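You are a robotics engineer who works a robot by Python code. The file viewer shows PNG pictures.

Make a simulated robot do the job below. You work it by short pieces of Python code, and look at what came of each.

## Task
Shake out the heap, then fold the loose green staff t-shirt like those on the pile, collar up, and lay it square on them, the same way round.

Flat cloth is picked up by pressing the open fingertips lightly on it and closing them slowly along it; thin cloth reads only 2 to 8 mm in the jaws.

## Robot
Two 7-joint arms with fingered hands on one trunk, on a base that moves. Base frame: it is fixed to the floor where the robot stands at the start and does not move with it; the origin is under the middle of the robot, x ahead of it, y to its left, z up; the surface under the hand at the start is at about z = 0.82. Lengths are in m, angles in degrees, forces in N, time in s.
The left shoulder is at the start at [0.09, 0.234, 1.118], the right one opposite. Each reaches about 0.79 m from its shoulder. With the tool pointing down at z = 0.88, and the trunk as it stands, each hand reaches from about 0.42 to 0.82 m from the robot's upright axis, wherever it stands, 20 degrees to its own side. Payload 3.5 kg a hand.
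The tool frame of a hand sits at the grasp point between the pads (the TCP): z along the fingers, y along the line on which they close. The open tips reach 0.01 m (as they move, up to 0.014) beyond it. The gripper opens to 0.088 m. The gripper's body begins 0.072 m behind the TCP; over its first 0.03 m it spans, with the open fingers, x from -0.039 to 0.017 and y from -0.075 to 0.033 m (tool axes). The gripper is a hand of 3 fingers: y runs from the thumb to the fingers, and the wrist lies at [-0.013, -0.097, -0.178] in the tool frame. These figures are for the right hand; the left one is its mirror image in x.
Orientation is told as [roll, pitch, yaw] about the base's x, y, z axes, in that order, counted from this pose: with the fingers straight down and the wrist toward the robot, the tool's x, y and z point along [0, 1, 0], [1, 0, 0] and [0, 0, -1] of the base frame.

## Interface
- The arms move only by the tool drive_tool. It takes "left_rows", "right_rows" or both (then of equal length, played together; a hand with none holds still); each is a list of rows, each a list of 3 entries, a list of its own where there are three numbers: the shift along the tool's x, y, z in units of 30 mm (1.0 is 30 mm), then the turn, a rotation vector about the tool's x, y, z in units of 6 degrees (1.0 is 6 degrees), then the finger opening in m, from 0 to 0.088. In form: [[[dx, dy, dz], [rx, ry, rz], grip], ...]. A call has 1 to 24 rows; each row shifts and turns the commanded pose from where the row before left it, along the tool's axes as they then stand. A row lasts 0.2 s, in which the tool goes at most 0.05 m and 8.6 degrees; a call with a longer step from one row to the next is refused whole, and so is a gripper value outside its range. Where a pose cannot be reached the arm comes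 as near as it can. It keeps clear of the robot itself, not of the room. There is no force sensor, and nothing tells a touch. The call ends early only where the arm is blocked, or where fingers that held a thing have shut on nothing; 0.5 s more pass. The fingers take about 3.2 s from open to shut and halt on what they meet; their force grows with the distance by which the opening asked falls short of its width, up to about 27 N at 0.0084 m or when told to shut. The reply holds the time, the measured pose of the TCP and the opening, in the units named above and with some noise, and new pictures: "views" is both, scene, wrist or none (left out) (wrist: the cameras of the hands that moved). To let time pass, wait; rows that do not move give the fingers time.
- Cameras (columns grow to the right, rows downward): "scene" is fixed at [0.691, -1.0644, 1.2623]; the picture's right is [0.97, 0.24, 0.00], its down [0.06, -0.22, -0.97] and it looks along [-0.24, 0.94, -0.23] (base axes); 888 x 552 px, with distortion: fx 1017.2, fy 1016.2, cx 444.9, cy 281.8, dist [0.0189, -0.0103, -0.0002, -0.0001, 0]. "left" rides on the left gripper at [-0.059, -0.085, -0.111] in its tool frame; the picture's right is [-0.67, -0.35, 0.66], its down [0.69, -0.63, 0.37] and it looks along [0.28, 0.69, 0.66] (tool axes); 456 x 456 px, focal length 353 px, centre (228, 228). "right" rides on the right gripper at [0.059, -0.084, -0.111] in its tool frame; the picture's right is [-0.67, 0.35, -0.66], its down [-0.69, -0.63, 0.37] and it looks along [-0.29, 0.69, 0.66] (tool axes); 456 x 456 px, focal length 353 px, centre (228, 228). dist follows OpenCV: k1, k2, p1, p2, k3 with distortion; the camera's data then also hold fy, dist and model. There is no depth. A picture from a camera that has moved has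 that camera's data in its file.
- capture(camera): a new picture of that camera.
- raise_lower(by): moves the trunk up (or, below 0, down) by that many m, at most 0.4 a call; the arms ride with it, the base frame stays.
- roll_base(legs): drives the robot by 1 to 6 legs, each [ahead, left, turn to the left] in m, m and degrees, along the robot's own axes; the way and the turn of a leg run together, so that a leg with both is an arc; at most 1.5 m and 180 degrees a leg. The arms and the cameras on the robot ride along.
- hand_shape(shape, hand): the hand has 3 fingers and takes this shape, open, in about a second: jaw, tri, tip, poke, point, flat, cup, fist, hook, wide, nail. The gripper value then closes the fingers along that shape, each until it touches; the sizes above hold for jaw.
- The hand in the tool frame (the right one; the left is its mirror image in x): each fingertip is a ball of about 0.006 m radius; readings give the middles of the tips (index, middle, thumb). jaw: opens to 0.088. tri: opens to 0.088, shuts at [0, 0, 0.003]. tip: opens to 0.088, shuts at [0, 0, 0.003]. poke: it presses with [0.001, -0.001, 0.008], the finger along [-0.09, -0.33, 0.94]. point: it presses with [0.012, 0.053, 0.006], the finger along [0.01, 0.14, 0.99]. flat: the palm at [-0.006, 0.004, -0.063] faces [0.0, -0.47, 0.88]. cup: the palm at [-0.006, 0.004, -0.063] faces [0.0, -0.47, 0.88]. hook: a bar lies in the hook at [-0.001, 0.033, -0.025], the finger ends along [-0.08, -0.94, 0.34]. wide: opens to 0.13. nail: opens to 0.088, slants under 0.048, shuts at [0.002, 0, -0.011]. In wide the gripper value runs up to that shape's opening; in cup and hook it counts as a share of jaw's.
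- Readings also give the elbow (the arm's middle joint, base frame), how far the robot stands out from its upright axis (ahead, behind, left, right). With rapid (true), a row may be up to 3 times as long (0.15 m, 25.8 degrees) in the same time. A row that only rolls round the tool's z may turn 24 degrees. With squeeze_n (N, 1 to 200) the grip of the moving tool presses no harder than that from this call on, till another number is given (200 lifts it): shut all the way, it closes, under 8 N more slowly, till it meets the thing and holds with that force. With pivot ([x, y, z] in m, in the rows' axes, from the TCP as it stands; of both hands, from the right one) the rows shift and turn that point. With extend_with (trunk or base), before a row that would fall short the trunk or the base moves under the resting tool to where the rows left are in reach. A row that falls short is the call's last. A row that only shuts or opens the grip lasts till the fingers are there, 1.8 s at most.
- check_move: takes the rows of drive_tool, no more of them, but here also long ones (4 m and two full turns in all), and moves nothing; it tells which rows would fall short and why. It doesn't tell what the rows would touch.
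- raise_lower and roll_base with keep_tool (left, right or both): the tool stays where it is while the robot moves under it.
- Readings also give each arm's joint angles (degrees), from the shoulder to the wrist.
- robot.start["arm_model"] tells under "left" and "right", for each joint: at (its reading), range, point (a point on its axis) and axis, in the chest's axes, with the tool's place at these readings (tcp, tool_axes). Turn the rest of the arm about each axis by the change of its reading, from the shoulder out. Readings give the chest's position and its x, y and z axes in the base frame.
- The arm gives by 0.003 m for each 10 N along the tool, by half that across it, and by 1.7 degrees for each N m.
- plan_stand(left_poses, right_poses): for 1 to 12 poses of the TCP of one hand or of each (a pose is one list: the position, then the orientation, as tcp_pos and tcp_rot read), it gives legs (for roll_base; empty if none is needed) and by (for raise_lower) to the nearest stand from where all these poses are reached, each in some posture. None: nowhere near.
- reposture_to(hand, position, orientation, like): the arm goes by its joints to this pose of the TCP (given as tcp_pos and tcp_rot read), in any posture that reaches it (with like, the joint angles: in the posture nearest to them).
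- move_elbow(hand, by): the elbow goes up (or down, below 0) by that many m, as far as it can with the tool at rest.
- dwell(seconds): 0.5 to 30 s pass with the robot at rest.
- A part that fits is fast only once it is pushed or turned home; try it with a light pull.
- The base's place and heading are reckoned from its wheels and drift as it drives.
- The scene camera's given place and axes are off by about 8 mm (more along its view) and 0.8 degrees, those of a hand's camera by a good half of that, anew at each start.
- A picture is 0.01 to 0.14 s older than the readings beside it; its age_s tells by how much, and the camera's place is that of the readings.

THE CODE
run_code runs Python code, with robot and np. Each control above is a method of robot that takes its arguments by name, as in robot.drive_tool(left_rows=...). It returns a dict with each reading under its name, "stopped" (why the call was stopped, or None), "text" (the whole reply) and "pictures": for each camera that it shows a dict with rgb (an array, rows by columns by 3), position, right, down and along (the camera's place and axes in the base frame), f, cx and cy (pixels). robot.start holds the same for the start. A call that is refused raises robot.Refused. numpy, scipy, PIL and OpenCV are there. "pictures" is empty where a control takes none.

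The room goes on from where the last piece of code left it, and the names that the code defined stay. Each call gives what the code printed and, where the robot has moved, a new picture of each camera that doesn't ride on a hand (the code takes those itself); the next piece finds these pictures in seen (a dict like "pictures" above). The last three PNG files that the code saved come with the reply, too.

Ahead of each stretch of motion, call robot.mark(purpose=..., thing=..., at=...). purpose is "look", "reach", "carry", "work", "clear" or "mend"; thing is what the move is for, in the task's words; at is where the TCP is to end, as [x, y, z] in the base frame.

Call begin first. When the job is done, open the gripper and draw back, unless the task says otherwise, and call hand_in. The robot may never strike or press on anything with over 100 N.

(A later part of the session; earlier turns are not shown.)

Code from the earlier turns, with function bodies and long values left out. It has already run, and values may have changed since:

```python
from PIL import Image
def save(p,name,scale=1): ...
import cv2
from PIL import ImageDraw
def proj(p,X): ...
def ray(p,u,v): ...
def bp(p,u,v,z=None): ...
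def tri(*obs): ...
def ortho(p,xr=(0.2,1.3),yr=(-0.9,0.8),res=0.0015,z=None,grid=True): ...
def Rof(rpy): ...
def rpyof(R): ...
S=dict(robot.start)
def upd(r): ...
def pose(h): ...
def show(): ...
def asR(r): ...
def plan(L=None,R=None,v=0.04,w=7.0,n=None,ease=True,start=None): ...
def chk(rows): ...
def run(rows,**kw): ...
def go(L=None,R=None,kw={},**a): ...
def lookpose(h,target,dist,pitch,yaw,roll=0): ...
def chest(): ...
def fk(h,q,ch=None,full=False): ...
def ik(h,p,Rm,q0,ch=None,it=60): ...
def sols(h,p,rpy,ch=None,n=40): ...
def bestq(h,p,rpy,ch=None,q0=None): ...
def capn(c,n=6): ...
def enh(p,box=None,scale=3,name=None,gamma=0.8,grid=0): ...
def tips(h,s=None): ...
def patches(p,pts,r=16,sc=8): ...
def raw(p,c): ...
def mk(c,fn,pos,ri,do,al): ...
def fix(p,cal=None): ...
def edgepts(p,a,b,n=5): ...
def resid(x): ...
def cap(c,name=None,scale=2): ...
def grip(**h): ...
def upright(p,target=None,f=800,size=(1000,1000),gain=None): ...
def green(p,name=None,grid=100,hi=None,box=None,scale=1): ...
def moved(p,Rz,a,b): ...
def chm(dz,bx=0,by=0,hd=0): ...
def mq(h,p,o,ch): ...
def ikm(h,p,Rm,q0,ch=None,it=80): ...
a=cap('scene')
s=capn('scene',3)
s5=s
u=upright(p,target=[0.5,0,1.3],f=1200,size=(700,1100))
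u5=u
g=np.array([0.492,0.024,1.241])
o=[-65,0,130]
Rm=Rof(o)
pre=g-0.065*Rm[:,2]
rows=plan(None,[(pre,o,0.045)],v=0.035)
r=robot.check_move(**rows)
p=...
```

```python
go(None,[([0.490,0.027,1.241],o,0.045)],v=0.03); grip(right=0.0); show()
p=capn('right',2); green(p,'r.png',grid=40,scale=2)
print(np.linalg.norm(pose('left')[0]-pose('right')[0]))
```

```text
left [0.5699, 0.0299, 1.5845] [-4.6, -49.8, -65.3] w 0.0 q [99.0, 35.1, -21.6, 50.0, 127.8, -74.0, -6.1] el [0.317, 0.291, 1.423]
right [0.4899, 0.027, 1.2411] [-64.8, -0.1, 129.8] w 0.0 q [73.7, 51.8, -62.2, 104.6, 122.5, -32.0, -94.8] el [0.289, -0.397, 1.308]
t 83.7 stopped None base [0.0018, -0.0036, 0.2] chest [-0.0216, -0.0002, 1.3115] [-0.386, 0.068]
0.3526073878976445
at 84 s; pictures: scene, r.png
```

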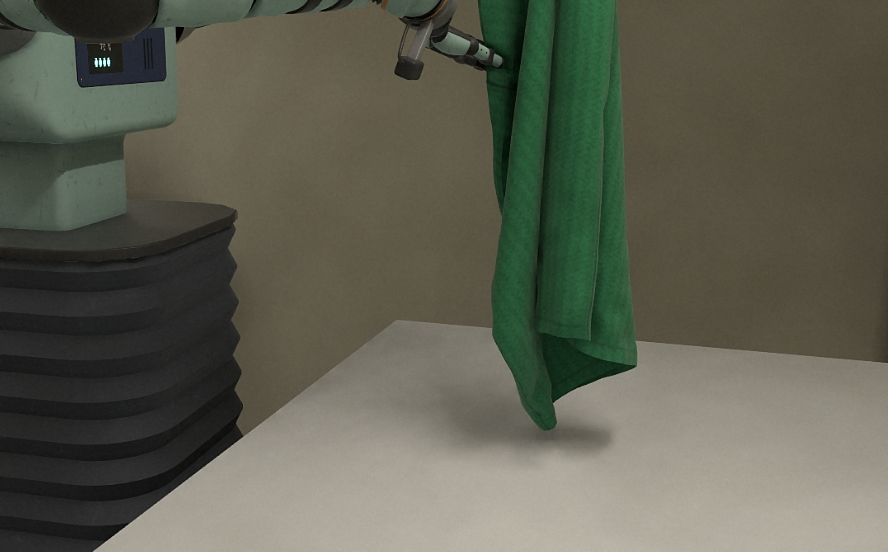

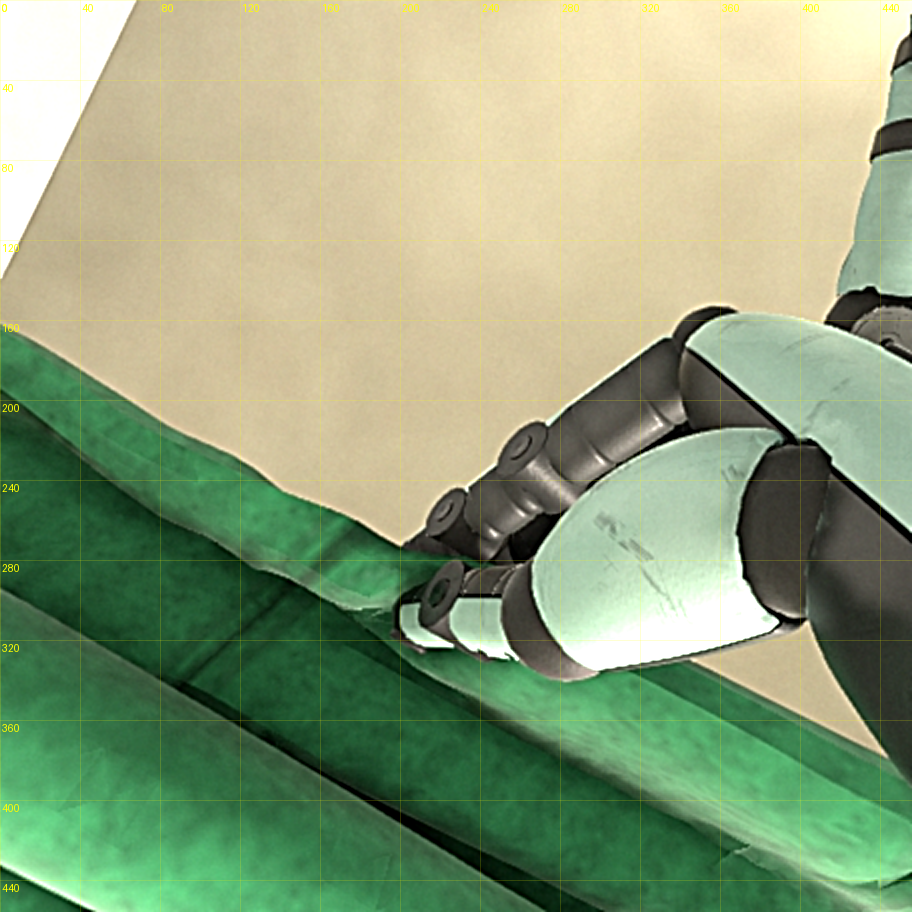

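```python
Rw=[([0.42,0.06,1.30],[-50,-15,115],0),([0.375,0.11,1.40],[-25,-35,100],0),([0.36,0.16,1.50],[0,-50,85],0)]
Lw=[([0.61,0.08,1.56],[-5,-50,-60],0),([0.675,0.13,1.53],[-5,-50,-55],0),([0.70,0.18,1.50],[0,-50,-45],0)]
for a,b in zip(Rw,Lw): print(np.linalg.norm(np.array(a[0])-b[0]))
rows=plan(Lw,Rw,v=0.035,w=6.5); r=robot.check_move(**rows); print(r['text'].split('\n')[0])
if 'every row' in r['text']:
    robot.mark(purpose="work",thing="the loose green t-shirt (spread it by the shoulders)",at=[0.36,0.16,1.5])
    run(rows); show()
```

```text
0.32264531609803354
0.3275667870831841
0.340587727318528
left hand would fall short: row 8, 9 (row 8: the arm is stretched; short by 0.004 m and 0.0 degrees; another posture of the arm reaches the last pose; with extend_with the robot looks for a place from which the rows are in reach)
at 84 s; pictures: scene
```

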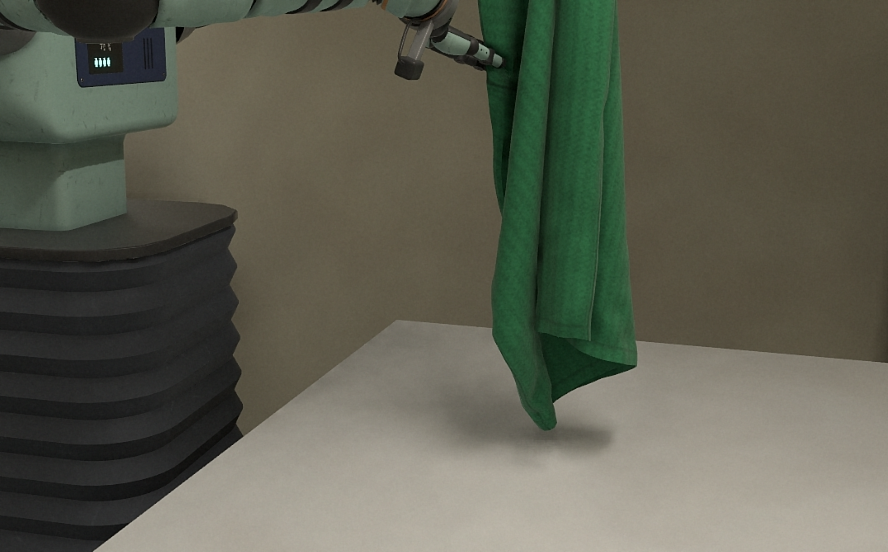

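```python
Lw=[([0.61,0.08,1.56],[-5,-52,-55],0),([0.67,0.13,1.53],[-5,-54,-46],0),([0.70,0.18,1.50],[0,-55,-38],0)]
rows=plan(Lw,Rw,v=0.035,w=6.5); r=robot.check_move(**rows); print(r['text'].split('\n')[0])
if 'every row' in r['text']:
    robot.mark(purpose="work",thing="the loose green t-shirt (spread it by the shoulders)",at=[0.36,0.16,1.5])
    run(rows); show()
```

```text
every row is in reach
left [0.7001, 0.1799, 1.5004] [-0.3, -55.2, -38.2] w 0.0 q [84.9, 43.5, -24.2, 51.8, 107.2, -47.9, -16.0] el [0.311, 0.352, 1.364]
right [0.3584, 0.1587, 1.5005] [-0.2, -50.2, 85.4] w 0.0 q [109.0, 44.7, -63.8, 99.8, 127.0, -17.8, -1.1] el [0.295, -0.313, 1.467]
t 88.0 stopped None base [0.0018, -0.0036, 0.2] chest [-0.0218, 0.001, 1.3124] [-0.386, 0.068]
at 88 s; pictures: scene
```

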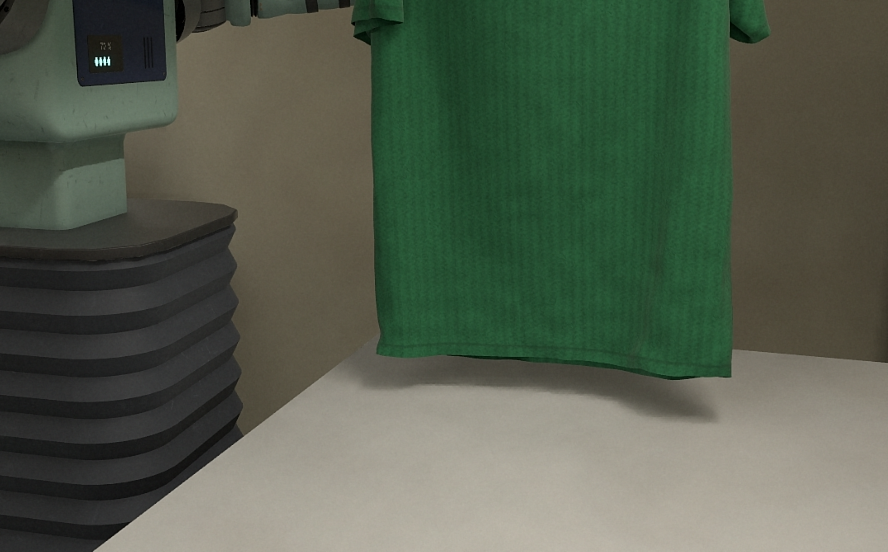

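```python
s0f=fix(raw(robot.start['pictures']['scene'],'scene'))
enh(s0f,(0,90,300,552),2.2,'s.png',gamma=0.5,grid=50)
for z in(0.84,0.86,0.88,0.9): print(z,bp(s0f,269,366,z),bp(s0f,213,425,z),bp(s0f,250,353,z),bp(s0f,160,443,z))
def aty(p,u,v,y):
    o,d=ray(p,u,v); return o+d*(y-o[1])/d[1]
for y in(0.1,0.14): print('chest',aty(s0f,205,287,y),aty(s0f,222,140,y),aty(s0f,110,338,-y))
s=capn('scene',3); print([aty(s,u,v,0.17) for u,v in[(378,355),(731,376),(352,35),(770,38)]])
```

```text
0.84 [0.174 0.139 0.84 ] [ 0.197 -0.073  0.84 ] [0.126 0.186 0.84 ] [ 0.165 -0.134  0.84 ]
0.86 [0.198 0.083 0.86 ] [ 0.22  -0.119  0.86 ] [0.153 0.128 0.86 ] [ 0.19  -0.177  0.86 ]
0.88 [0.223 0.027 0.88 ] [ 0.244 -0.165  0.88 ] [0.179 0.069 0.88 ] [ 0.215 -0.221  0.88 ]
0.9 [ 0.248 -0.029  0.9  ] [ 0.267 -0.211  0.9  ] [0.206 0.011 0.9  ] [ 0.24  -0.264  0.9  ]
chest [0.107 0.1   0.953] [0.14  0.1   1.142] [ 0.093 -0.1    0.942]
chest [0.086 0.14  0.942] [0.12  0.14  1.137] [ 0.118 -0.14   0.956]
[array([0.315, 0.17 , 0.857]), array([0.765, 0.17 , 0.867]), array([0.286, 0.17 , 1.268]), array([0.779, 0.17 , 1.267])]
at 93 s; pictures: s.png
```

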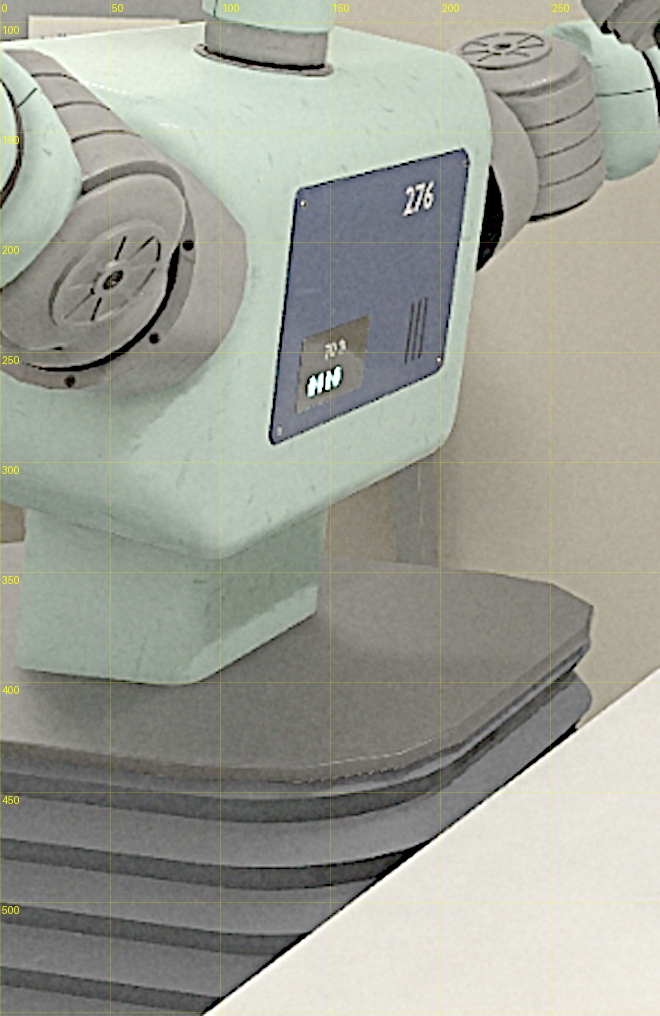

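```python
robot.mark(purpose="carry",thing="the loose green t-shirt (to lay it out face down)",at=[0.70,0.41,1.5])
r=upd(robot.roll_base(legs=[[0.0,0.23,0]])); show()
upd(robot.dwell(seconds=1.5))
ch=chm(0)
for o in([0,-15,-40],[0,-25,-40],[0,-5,-40],[0,-15,-55]):
    b=ikm('left',np.array([0.70,-0.08,0.84]),Rof(o),[80,50,-40,60,100,-50,10],ch); print(o,np.round(b[0]),round(b[1],3),round(b[2]))
b=ikm('right',np.array([0.357,-0.08,0.84]),Rof([0,-25,85]),[87,86,-84,97,138,-78,-13],ch); print(np.round(b[0]),round(b[1],3),round(b[2]))
```

```text
left [0.7004, 0.4144, 1.4995] [-0.5, -55.3, -38.0] w 0.0 q [84.9, 43.4, -24.2, 51.5, 107.4, -47.9, -16.3] el [0.311, 0.582, 1.364]
right [0.3579, 0.3927, 1.4998] [-0.2, -50.0, 85.5] w 0.0 q [109.0, 44.7, -63.8, 99.8, 126.9, -17.7, -1.1] el [0.295, -0.083, 1.467]
t 95.0 stopped None base [0.0017, 0.2289, 0.2] chest [-0.0222, 0.234, 1.3124] [-0.386, 0.068]
[0, -15, -40] [ 90.  15. -79.  41.  85. -30.  18.] 0.0 38
[0, -25, -40] [ 85.  19. -78.  51.  57. -19.  38.] 0.0 42
[0, -5, -40] [ 94.  -0. -61.  11.  96. -46.  -5.] 0.001 9
[0, -15, -55] [ 88.   5. -52.  19. 109. -44. -34.] 0.0 17
[ 58.  74. -72. 128. 118. -20. -47.] 0.0 16
at 97 s; pictures: scene
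```

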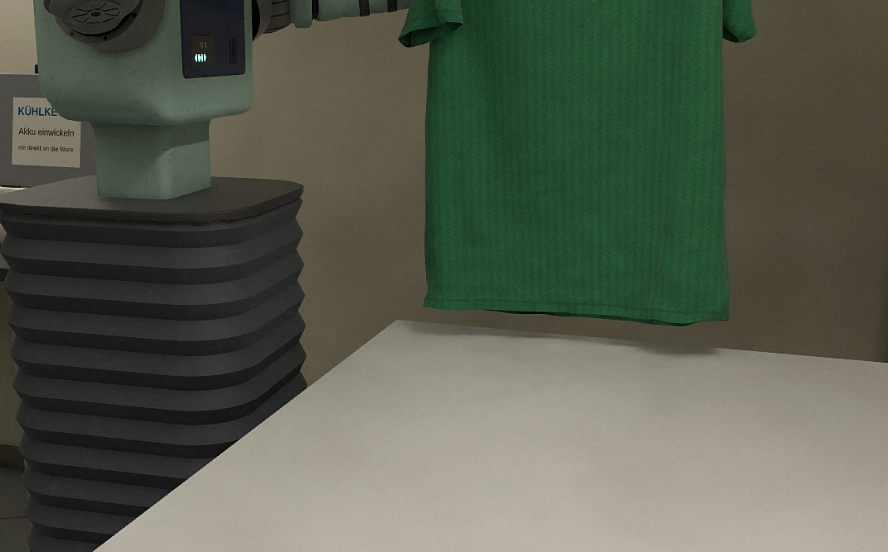

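```python
rows=plan([([0.70,0.40,1.45],[0,-53,-38],0),([0.70,0.28,1.30],[0,-40,-42],0)],[([0.357,0.39,1.45],[0,-48,72],0),([0.357,0.28,1.30],[0,-40,55],0)],v=0.03,w=6); r=robot.check_move(**rows); print(r['text'].split('\n')[0])
if 'every row' in r['text']:
    robot.mark(purpose="carry",thing="the loose green t-shirt (lay it out face down)",at=[0.70,-0.26,0.84])
    run(rows); show()
```

```text
every row is in reach
left [0.6993, 0.2806, 1.3] [-0.1, -40.3, -41.7] w 0.0 q [74.3, 32.6, -37.6, 60.9, 88.8, -39.9, -3.6] el [0.322, 0.543, 1.286]
right [0.3565, 0.2802, 1.2997] [0.2, -40.3, 55.0] w 0.0 q [151.1, 43.0, -136.2, 138.9, 140.9, 54.0, -26.4] el [0.181, -0.039, 1.604]
t 102.0 stopped None base [0.0017, 0.2286, 0.2] chest [-0.0231, 0.2306, 1.3125] [-0.386, 0.068]
at 102 s; pictures: scene
```

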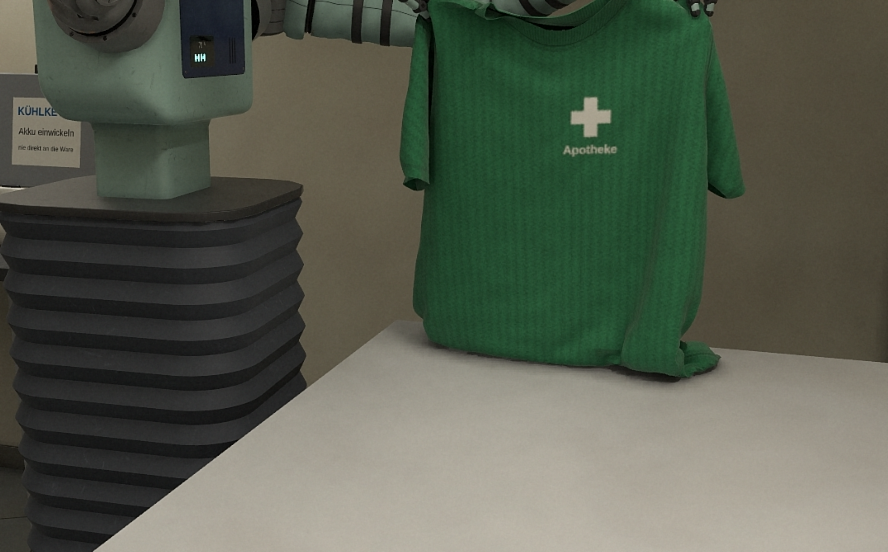

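```python
r=upd(robot.roll_base(legs=[[-0.005,-0.19,0]])); show(); save(cap('scene'),'s1.png',1)
```

```text
left [0.6947, 0.0857, 1.2998] [0.3, -39.8, -42.1] w 0.0 q [74.5, 32.6, -37.7, 60.7, 88.9, -40.3, -3.5] el [0.318, 0.352, 1.287]
right [0.3515, 0.0853, 1.3003] [0.0, -40.1, 55.0] w 0.0 q [151.4, 43.1, -136.3, 138.9, 141.1, 53.5, -26.3] el [0.174, -0.23, 1.605]
t 107.2 stopped None base [-0.0073, 0.0381, -0.2] chest [-0.0278, 0.0366, 1.3125] [-0.387, 0.068]
at 108 s; pictures: scene, s1.png
```

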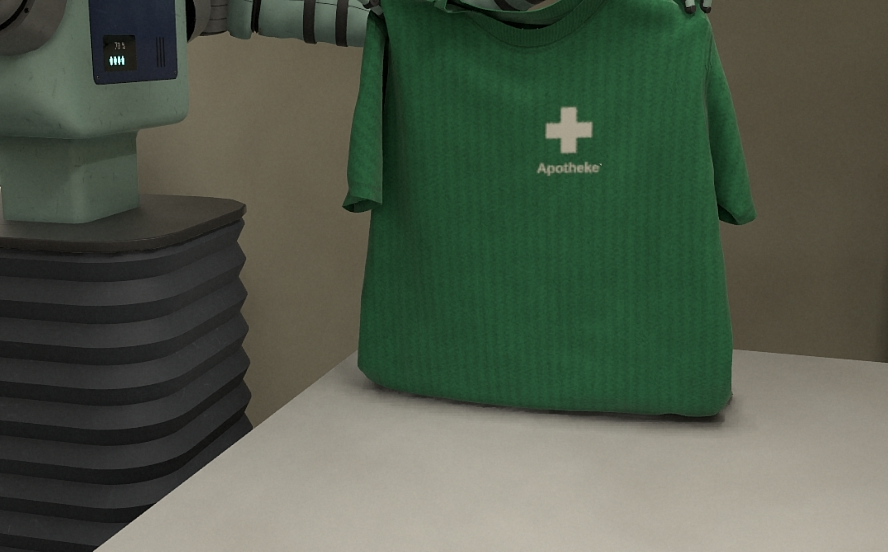

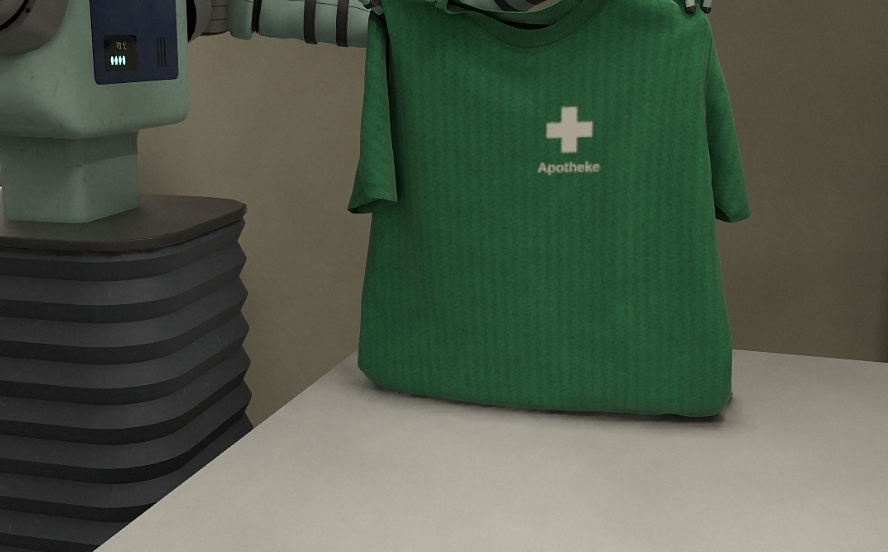

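```python
r=upd(robot.raise_lower(by=-0.2)); show(); save(cap('scene'),'s1.png',1)
if not r['stopped']:
    r=upd(robot.roll_base(legs=[[-0.005,-0.21,0]])); show()
```

```text
left [0.6935, 0.089, 1.1709] [0.2, -39.9, -42.0] w 0.0 q [76.5, 38.5, -37.4, 72.7, 81.8, -42.3, 9.0] el [0.339, 0.377, 1.144]
right [0.3503, 0.0886, 1.1707] [-0.1, -40.0, 55.1] w 0.0 q [160.9, 44.6, -136.2, 144.1, 145.6, 55.5, -29.0] el [0.185, -0.23, 1.479]
t 113.3 stopped None base [-0.0073, 0.0384, -0.1] chest [-0.0003, 0.0395, 1.1798] [-0.256, 0.199]
left [0.6899, -0.1243, 1.1688] [0.2, -39.7, -42.0] w 0.0 q [76.4, 38.3, -37.4, 72.5, 81.9, -42.2, 8.7] el [0.334, 0.165, 1.143]
right [0.3469, -0.1249, 1.1693] [0.2, -40.0, 54.9] w 0.0 q [160.6, 44.6, -136.3, 144.0, 145.4, 55.6, -29.1] el [0.182, -0.442, 1.478]
t 116.5 stopped None base [-0.0077, -0.1747, -0.1] chest [-0.0045, -0.1737, 1.1798] [-0.256, 0.199]
at 117 s; pictures: scene, s1.png
```

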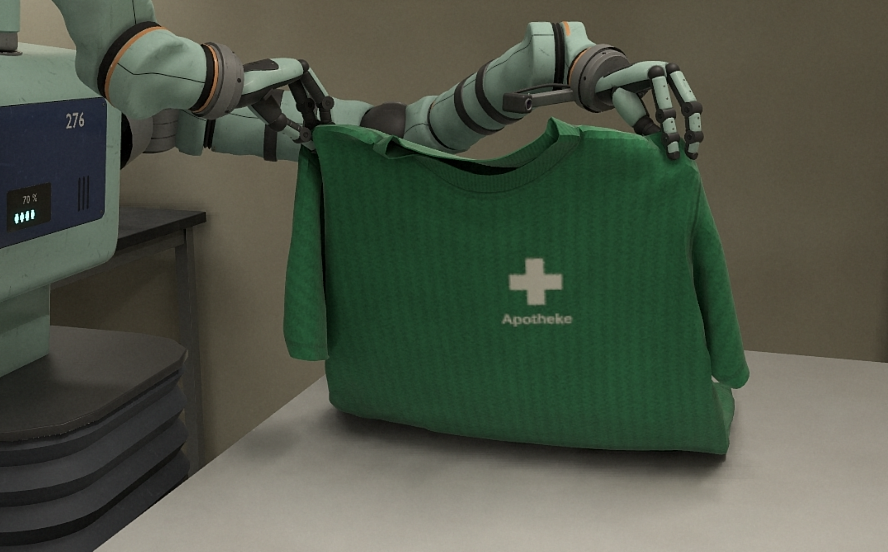

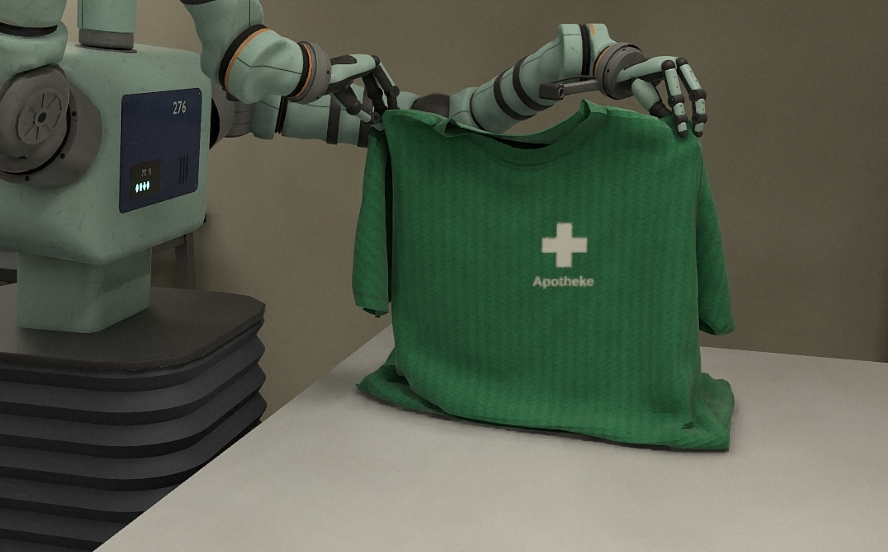

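```python
ZT=0.82
s=capn('scene',3)
for uv in[(333,408),(400,425),(530,440),(630,449),(727,455)]: print(uv,bp(s,*uv,0.825))
p=capn('left',2); q=capn('right',2)
Image.fromarray(np.hstack([np.array(enh(p,None,1.6,gamma=0.8)),np.array(enh(q,None,1.6,gamma=0.8))])).save('l.png')
```

```text
(333, 408) [0.295 0.049 0.825]
(400, 425) [0.39  0.016 0.825]
(530, 440) [0.544 0.009 0.825]
(630, 449) [0.655 0.011 0.825]
(727, 455) [0.759 0.021 0.825]
at 118 s; pictures: l.png
```

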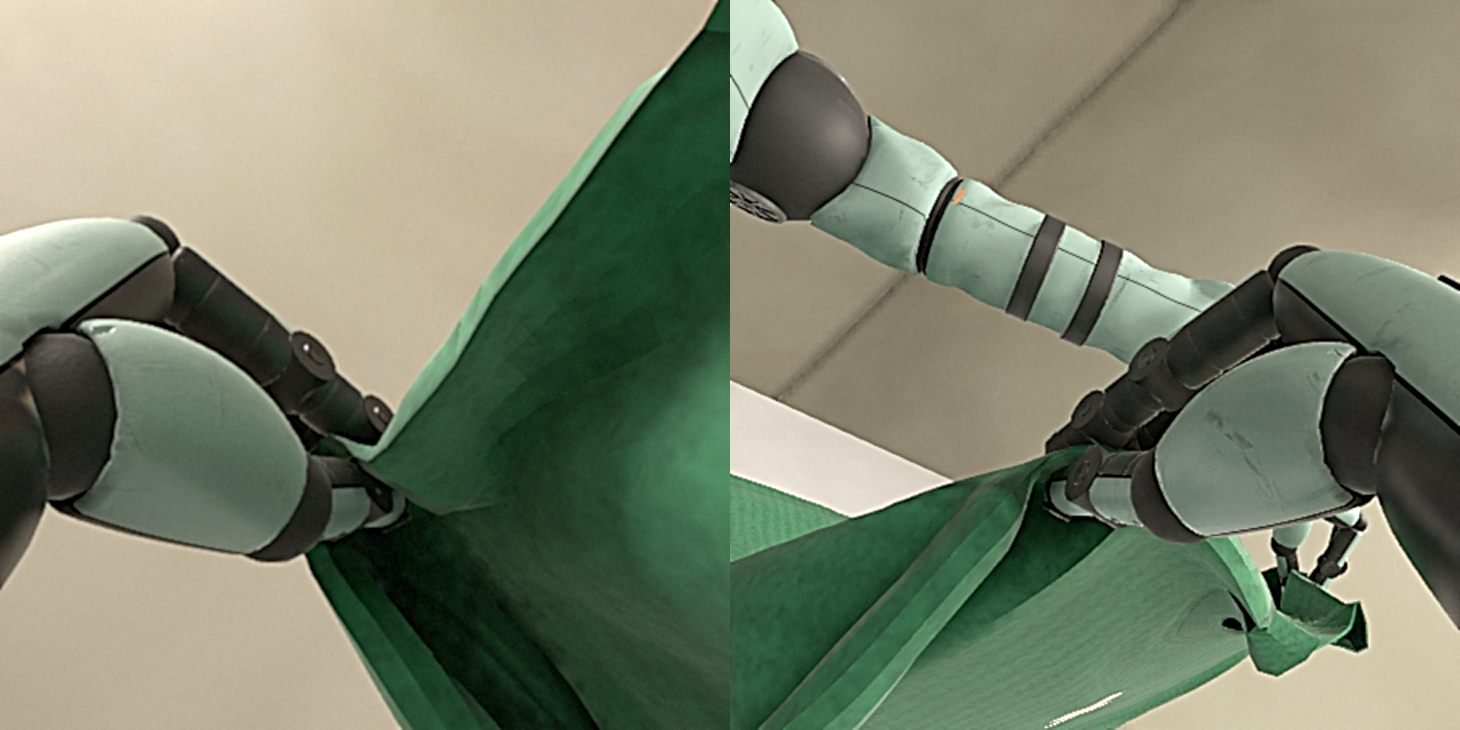

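```python
for uv in[(1,298),(35,310),(72,324)]: print('hem',bp(q,*uv,0.825))
for uv in[(1,238),(135,300)]: print('edge',bp(q,*uv,0.82))
```

```text
hem [0.546 0.272 0.825]
hem [0.606 0.266 0.825]
hem [0.682 0.255 0.825]
edge [0.57  0.451 0.82 ]
edge [0.953 0.421 0.82 ]
at 118 s; pictures: none, as the robot has not moved
```

```python
r=upd(robot.roll_base(legs=[[-0.008,-0.125,0]],keep_tool='both')); show()
if not r['stopped']:
    r=upd(robot.raise_lower(by=-0.09,keep_tool='both')); show()
Rw=[([0.345,-0.215,1.02],[0,-35,62],0),([0.345,-0.285,0.92],[0,-30,70],0),([0.345,-0.342,0.842],[0,-30,75],0)]
Lw=[([0.688,-0.225,1.02],[0,-30,-42],0),([0.686,-0.305,0.92],[0,-22,-42],0),([0.684,-0.37,0.842],[0,-15,-42],0)]
rows=plan(Lw,Rw,v=0.03,w=6); r=robot.check_move(**rows); print(r['text'].split('\n')[0:2])
```

```text
left [0.6906, -0.1207, 1.1689] [0.1, -39.8, -42.0] w 0.0 q [70.3, 47.0, -27.6, 67.9, 104.2, -49.5, -13.1] el [0.302, 0.093, 1.137]
right [0.3481, -0.1207, 1.1692] [0.0, -39.9, 54.9] w 0.0 q [161.4, 23.0, -124.2, 125.0, 163.1, 52.7, -25.4] el [0.173, -0.447, 1.47]
t 121.6 stopped None base [-0.0186, -0.2972, -0.2] chest [-0.0122, -0.2934, 1.1798] [-0.256, 0.199]
left [0.6896, -0.1208, 1.1698] [0.1, -39.8, -42.0] w 0.0 q [74.2, 50.0, -28.0, 70.5, 104.0, -51.4, -7.9] el [0.31, 0.099, 1.124]
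right [0.3477, -0.1204, 1.1696] [0.0, -39.9, 55.0] w 0.0 q [170.1, 24.5, -126.1, 125.2, 164.7, 47.1, -18.7] el [0.148, -0.451, 1.457]
t 123.1 stopped None base [-0.0185, -0.2972, -0.2] chest [-0.0033, -0.2931, 1.1512] [-0.228, 0.227]
['left hand would fall short: row 15 (row 15: the arm is stretched; short by 0.012 m and 1.0 degrees; the last pose is in reach with the trunk moved by -0.1 m; with extend_with the robot looks for a place from which the rows are in reach)', 'left fingertips at the last pose, as now bent (base frame): [[0.679, -0.371, 0.839], [0.694, -0.366, 0.837], [0.685, -0.363, 0.838]]']
at 124 s; pictures: scene
```

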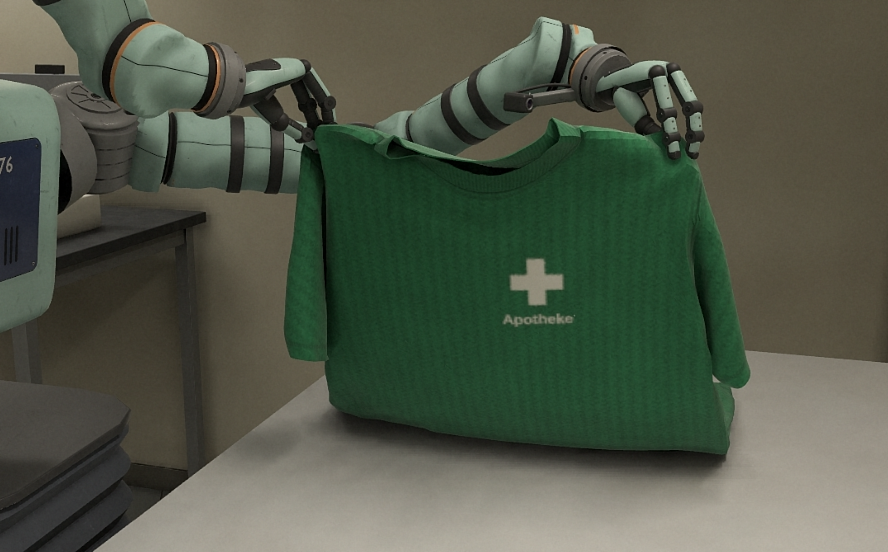

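```python
Lw=[([0.686,-0.225,1.02],[0,-32,-40],0),([0.685,-0.305,0.92],[0,-26,-38],0),([0.683,-0.368,0.842],[0,-21,-36],0)]
Rw=[([0.338,-0.215,1.02],[10,-35,62],0),([0.342,-0.285,0.92],[10,-30,70],0),([0.342,-0.342,0.842],[0,-30,75],0)]
rows=plan(Lw,Rw,v=0.03,w=6); r=robot.check_move(**rows); print(r['text'].split('\n')[0:1])
if 'every row' in r['text']:
    robot.mark(purpose="carry",thing="the loose green t-shirt (lay it out face down)",at=[0.683,-0.368,0.842])
    run({k:v[:9] for k,v in rows.items()}); rest={k:v[9:] for k,v in rows.items()}; show()
```

```text
['every row is in reach']
left [0.6874, -0.2665, 0.9662] [-0.1, -29.0, -39.1] w 0.0 q [68.2, 30.4, -42.8, 67.9, 67.9, -38.6, 11.8] el [0.325, 0.016, 1.046]
right [0.3424, -0.2511, 0.9671] [10.1, -32.4, 66.4] w 0.0 q [119.5, 45.2, -129.7, 131.5, 116.4, 44.3, -31.8] el [0.321, -0.608, 1.288]
t 127.4 stopped None base [-0.0186, -0.2973, -0.2] chest [-0.0022, -0.2944, 1.1509] [-0.228, 0.227]
at 128 s; pictures: scene
```

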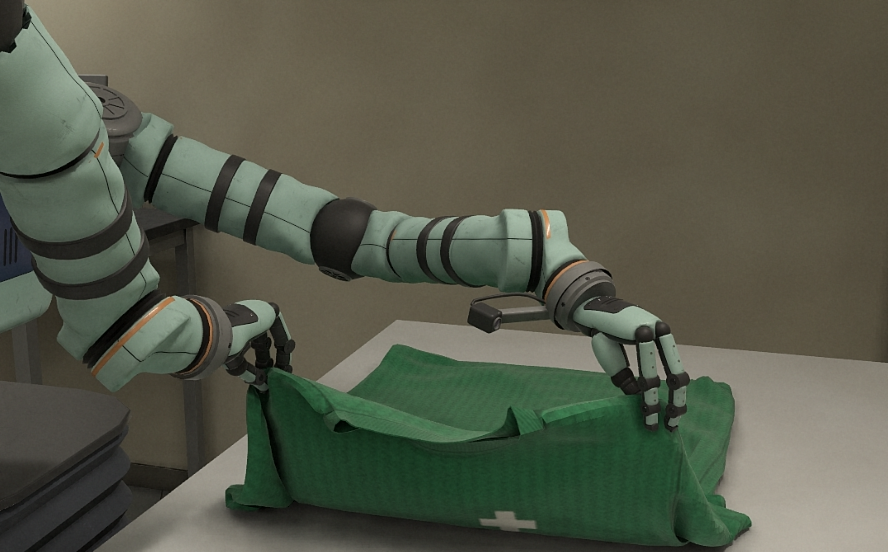

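```python
Lw=[([0.685,-0.32,0.90],[0,-25,-38],0),([0.683,-0.368,0.842],[0,-21,-36],0)]
Rw=[([0.342,-0.30,0.90],[5,-26,72],0),([0.342,-0.342,0.842],[0,-20,75],0)]
rows=plan(Lw,Rw,v=0.03,w=6); r=robot.check_move(**rows); print(r['text'].split('\n')[0:1])
if 'every row' in r['text']:
    run(rows); show()
    p=capn('left',2); q=capn('right',2)
    Image.fromarray(np.hstack([np.array(enh(p,None,1.6,gamma=0.8)),np.array(enh(q,None,1.6,gamma=0.8))])).save('l.png')
    ortho(q,xr=(0.1,1.0),yr=(-0.5,0.5),res=0.001,z=0.825).save('o.png')
```

```text
['every row is in reach']
left [0.6829, -0.3674, 0.8417] [0.3, -20.8, -36.0] w 0.0 q [73.3, 5.9, -48.7, 34.3, 57.1, -27.8, 10.0] el [0.324, -0.116, 1.034]
right [0.3413, -0.342, 0.8415] [0.1, -20.1, 74.8] w 0.0 q [100.4, 52.2, -131.1, 125.6, 115.1, 30.0, -50.0] el [0.32, -0.669, 1.204]
t 131.3 stopped None base [-0.0186, -0.2972, -0.2] chest [-0.0025, -0.2954, 1.1516] [-0.228, 0.227]
at 131 s; pictures: scene, l.png, o.png
```

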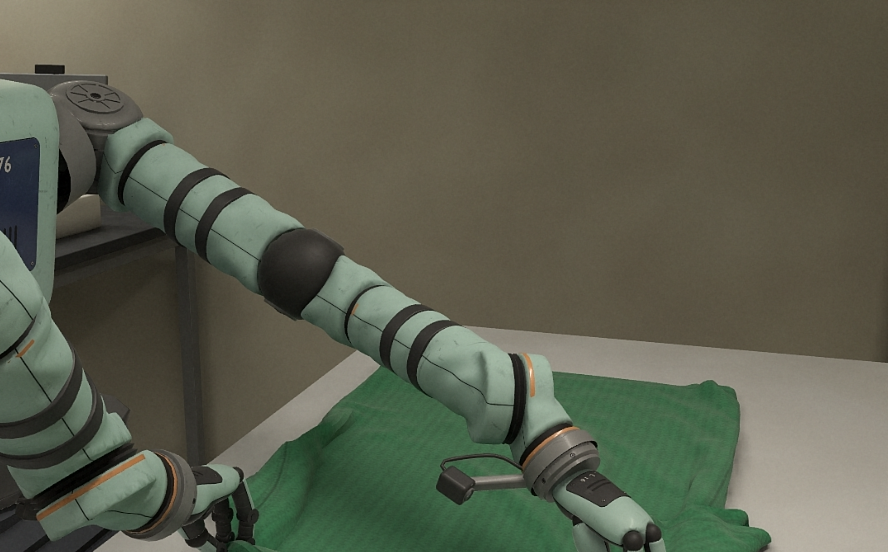

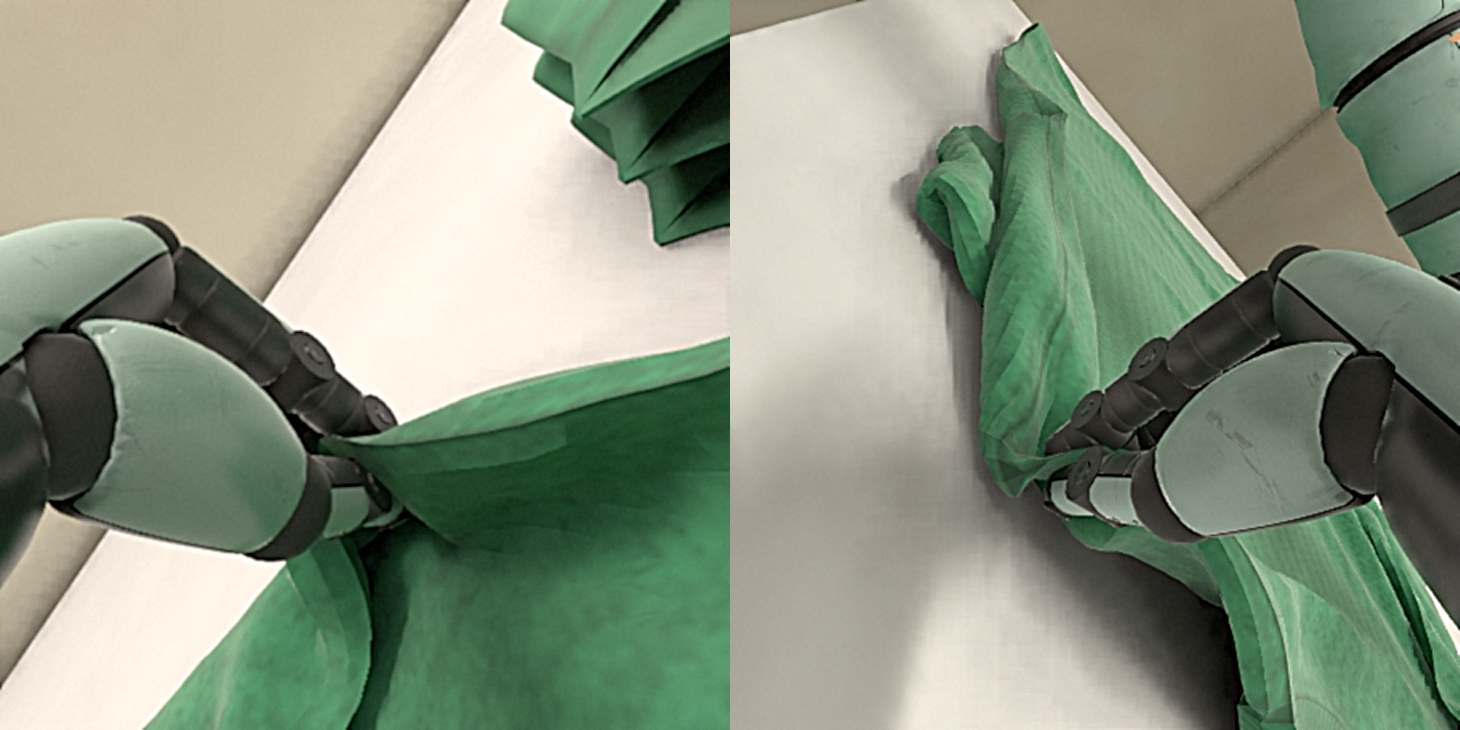

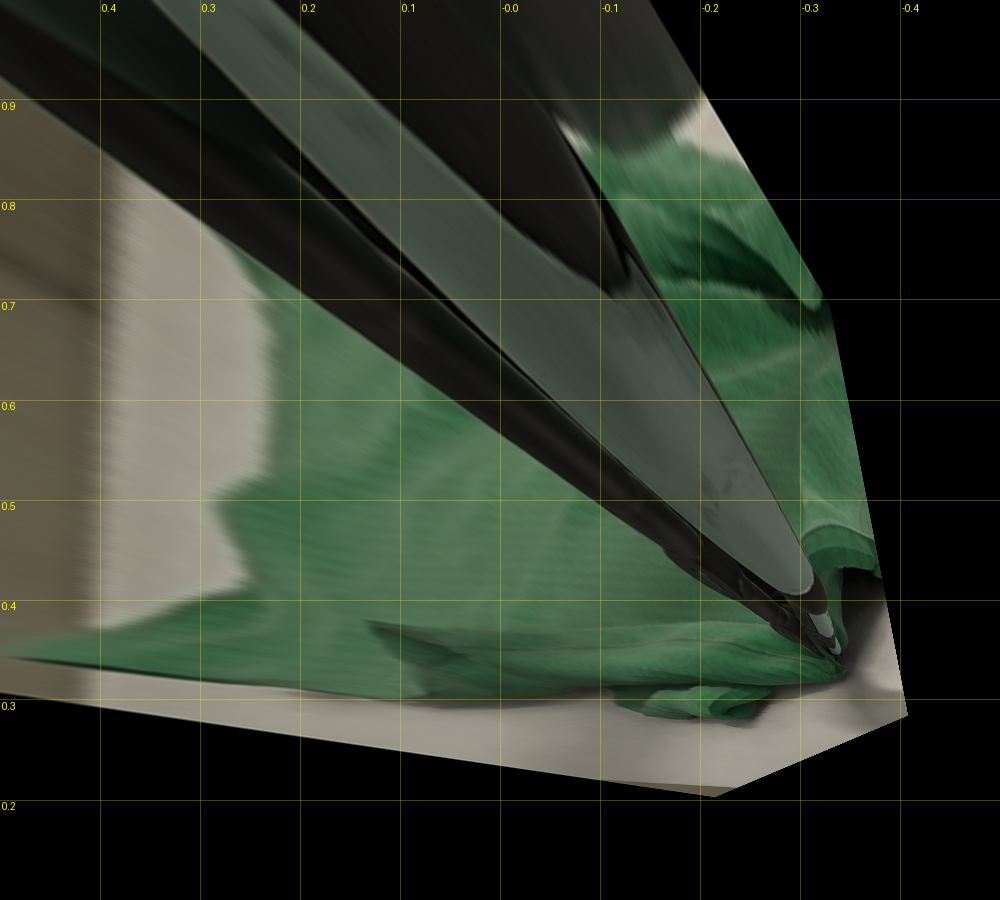

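```python
robot.mark(purpose="clear",thing="the loose green t-shirt",at=[0.42,-0.33,1.22])
grip(left=0.04,right=0.04)
Lw=[([0.67,-0.365,0.90],[0,-18,-36],0.04),([0.60,-0.15,1.08],[0,0,-40],0.06),([0.52,0.05,1.22],[0,20,-45],0.088)]
Rw=[([0.345,-0.365,0.90],[0,-15,72],0.04),([0.40,-0.37,1.06],[0,0,60],0.06),([0.45,-0.33,1.22],[0,15,45],0.088)]
rows=plan(Lw,Rw,v=0.04,w=7); r=robot.check_move(**rows); print(r['text'].split('\n')[0:1])
```

```text
['every row is in reach']
at 132 s; pictures: scene
```

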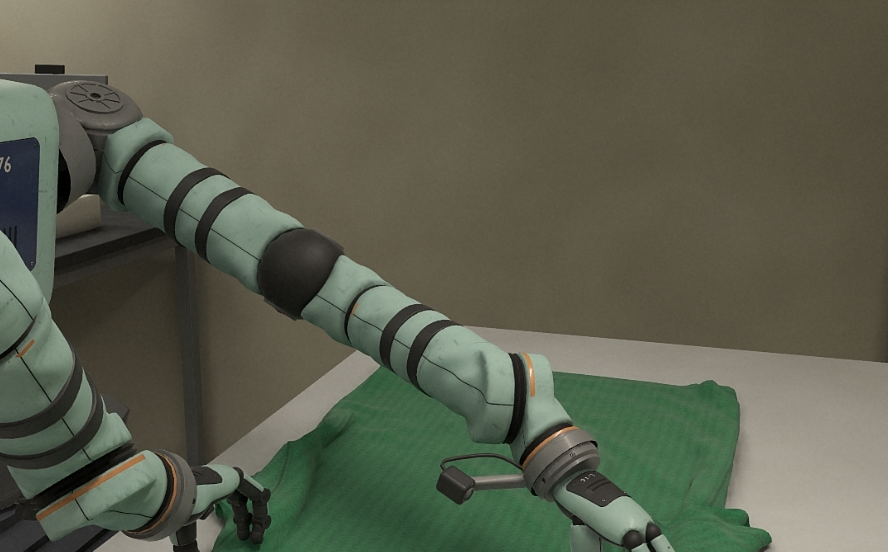

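```python
run(rows); show()
def handmask(c):
    m=np.zeros((456,456),np.uint8)
    poly={'right':[(232,205),(250,190),(285,175),(345,150),(456,150),(456,400),(410,325),(300,388),(225,425),(150,445),(138,415),(175,355),(235,320),(255,300),(262,255),(245,240)],
          'left':[(0,135),(95,130),(170,165),(225,195),(225,225),(205,245),(170,250),(210,310),(235,340),(290,360),(335,420),(335,456),(295,456),(235,440),(150,385),(35,330),(0,372)]}[c]
    cv2.fillPoly(m,[np.array(poly,np.int32)],255); return cv2.dilate(m,np.ones((9,9),np.uint8))>0
def masked(p):
    q=dict(p); a=np.array(p['rgb'],float)
    if p['cam']!='scene': a[handmask(p['cam'])]=0
    q['rgb']=a; return q
def mosaic(ps,name='o.png',xr=(0.1,1.0),yr=(-0.6,0.5),res=0.001,z=0.825,gain=1.25):
    out=None
    for p in ps:
        q=masked(p); a=q['rgb']; m=(a[...,1]>1.35*a[...,0])&(a[...,1]>25); q['rgb']=np.clip(a*(140/np.median(a[...,1][m]) if m.sum()>100 else 1),0,255)
        im=np.array(ortho(q,xr,yr,res,z,grid=False)); v=cv2.erode((im.sum(2)>25).astype(np.uint8),np.ones((5,5),np.uint8))>0
        if out is None: out=im*v[...,None]; have=v
        else: out[v&~have]=im[v&~have]; have|=v
    out=out.astype(float); out=np.clip(out+0.8*(out-cv2.GaussianBlur(out,(0,0),5)),0,255)
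    im=Image.fromarray(out.astype(np.uint8)); d=ImageDraw.Draw(im,'RGBA')
    for x in np.arange(np.ceil(xr[0]*10-1e-6)/10,xr[1],0.1):
        r=(xr[1]-x)/res; d.line([(0,r),(im.width,r)],fill=(255,0,0,70)); d.text((2,r),'%.1f'%x,fill=(255,0,0))
    for y in np.arange(np.ceil(yr[0]*10-1e-6)/10,yr[1],0.1):
        c=(yr[1]-y)/res; d.line([(c,0),(c,im.height)],fill=(255,0,0,70)); d.text((c+2,2),'%.1f'%y,fill=(255,0,0))
    im.save(name); return im
a1=capn('left',4); b1=capn('right',4); s=capn('scene',3)
mosaic([a1],'l.png'); mosaic([b1],'r.png'); mosaic([s],'s.png')
```

```text
left [0.5193, 0.0516, 1.2182] [-0.2, 19.7, -45.1] w 0.0834 q [100.2, 67.7, -47.6, 61.9, 150.9, -141.4, 32.8] el [0.272, 0.131, 1.256]
right [0.4488, -0.3299, 1.2204] [-0.2, 14.8, 45.1] w 0.0844 q [144.2, 50.8, -105.4, 87.0, 155.5, -80.2, 34.6] el [0.242, -0.6, 1.4]
t 137.0 stopped None base [-0.0186, -0.2972, -0.2] chest [-0.0026, -0.2937, 1.1513] [-0.228, 0.227]
at 137 s; pictures: scene, l.png, r.png, s.png
```

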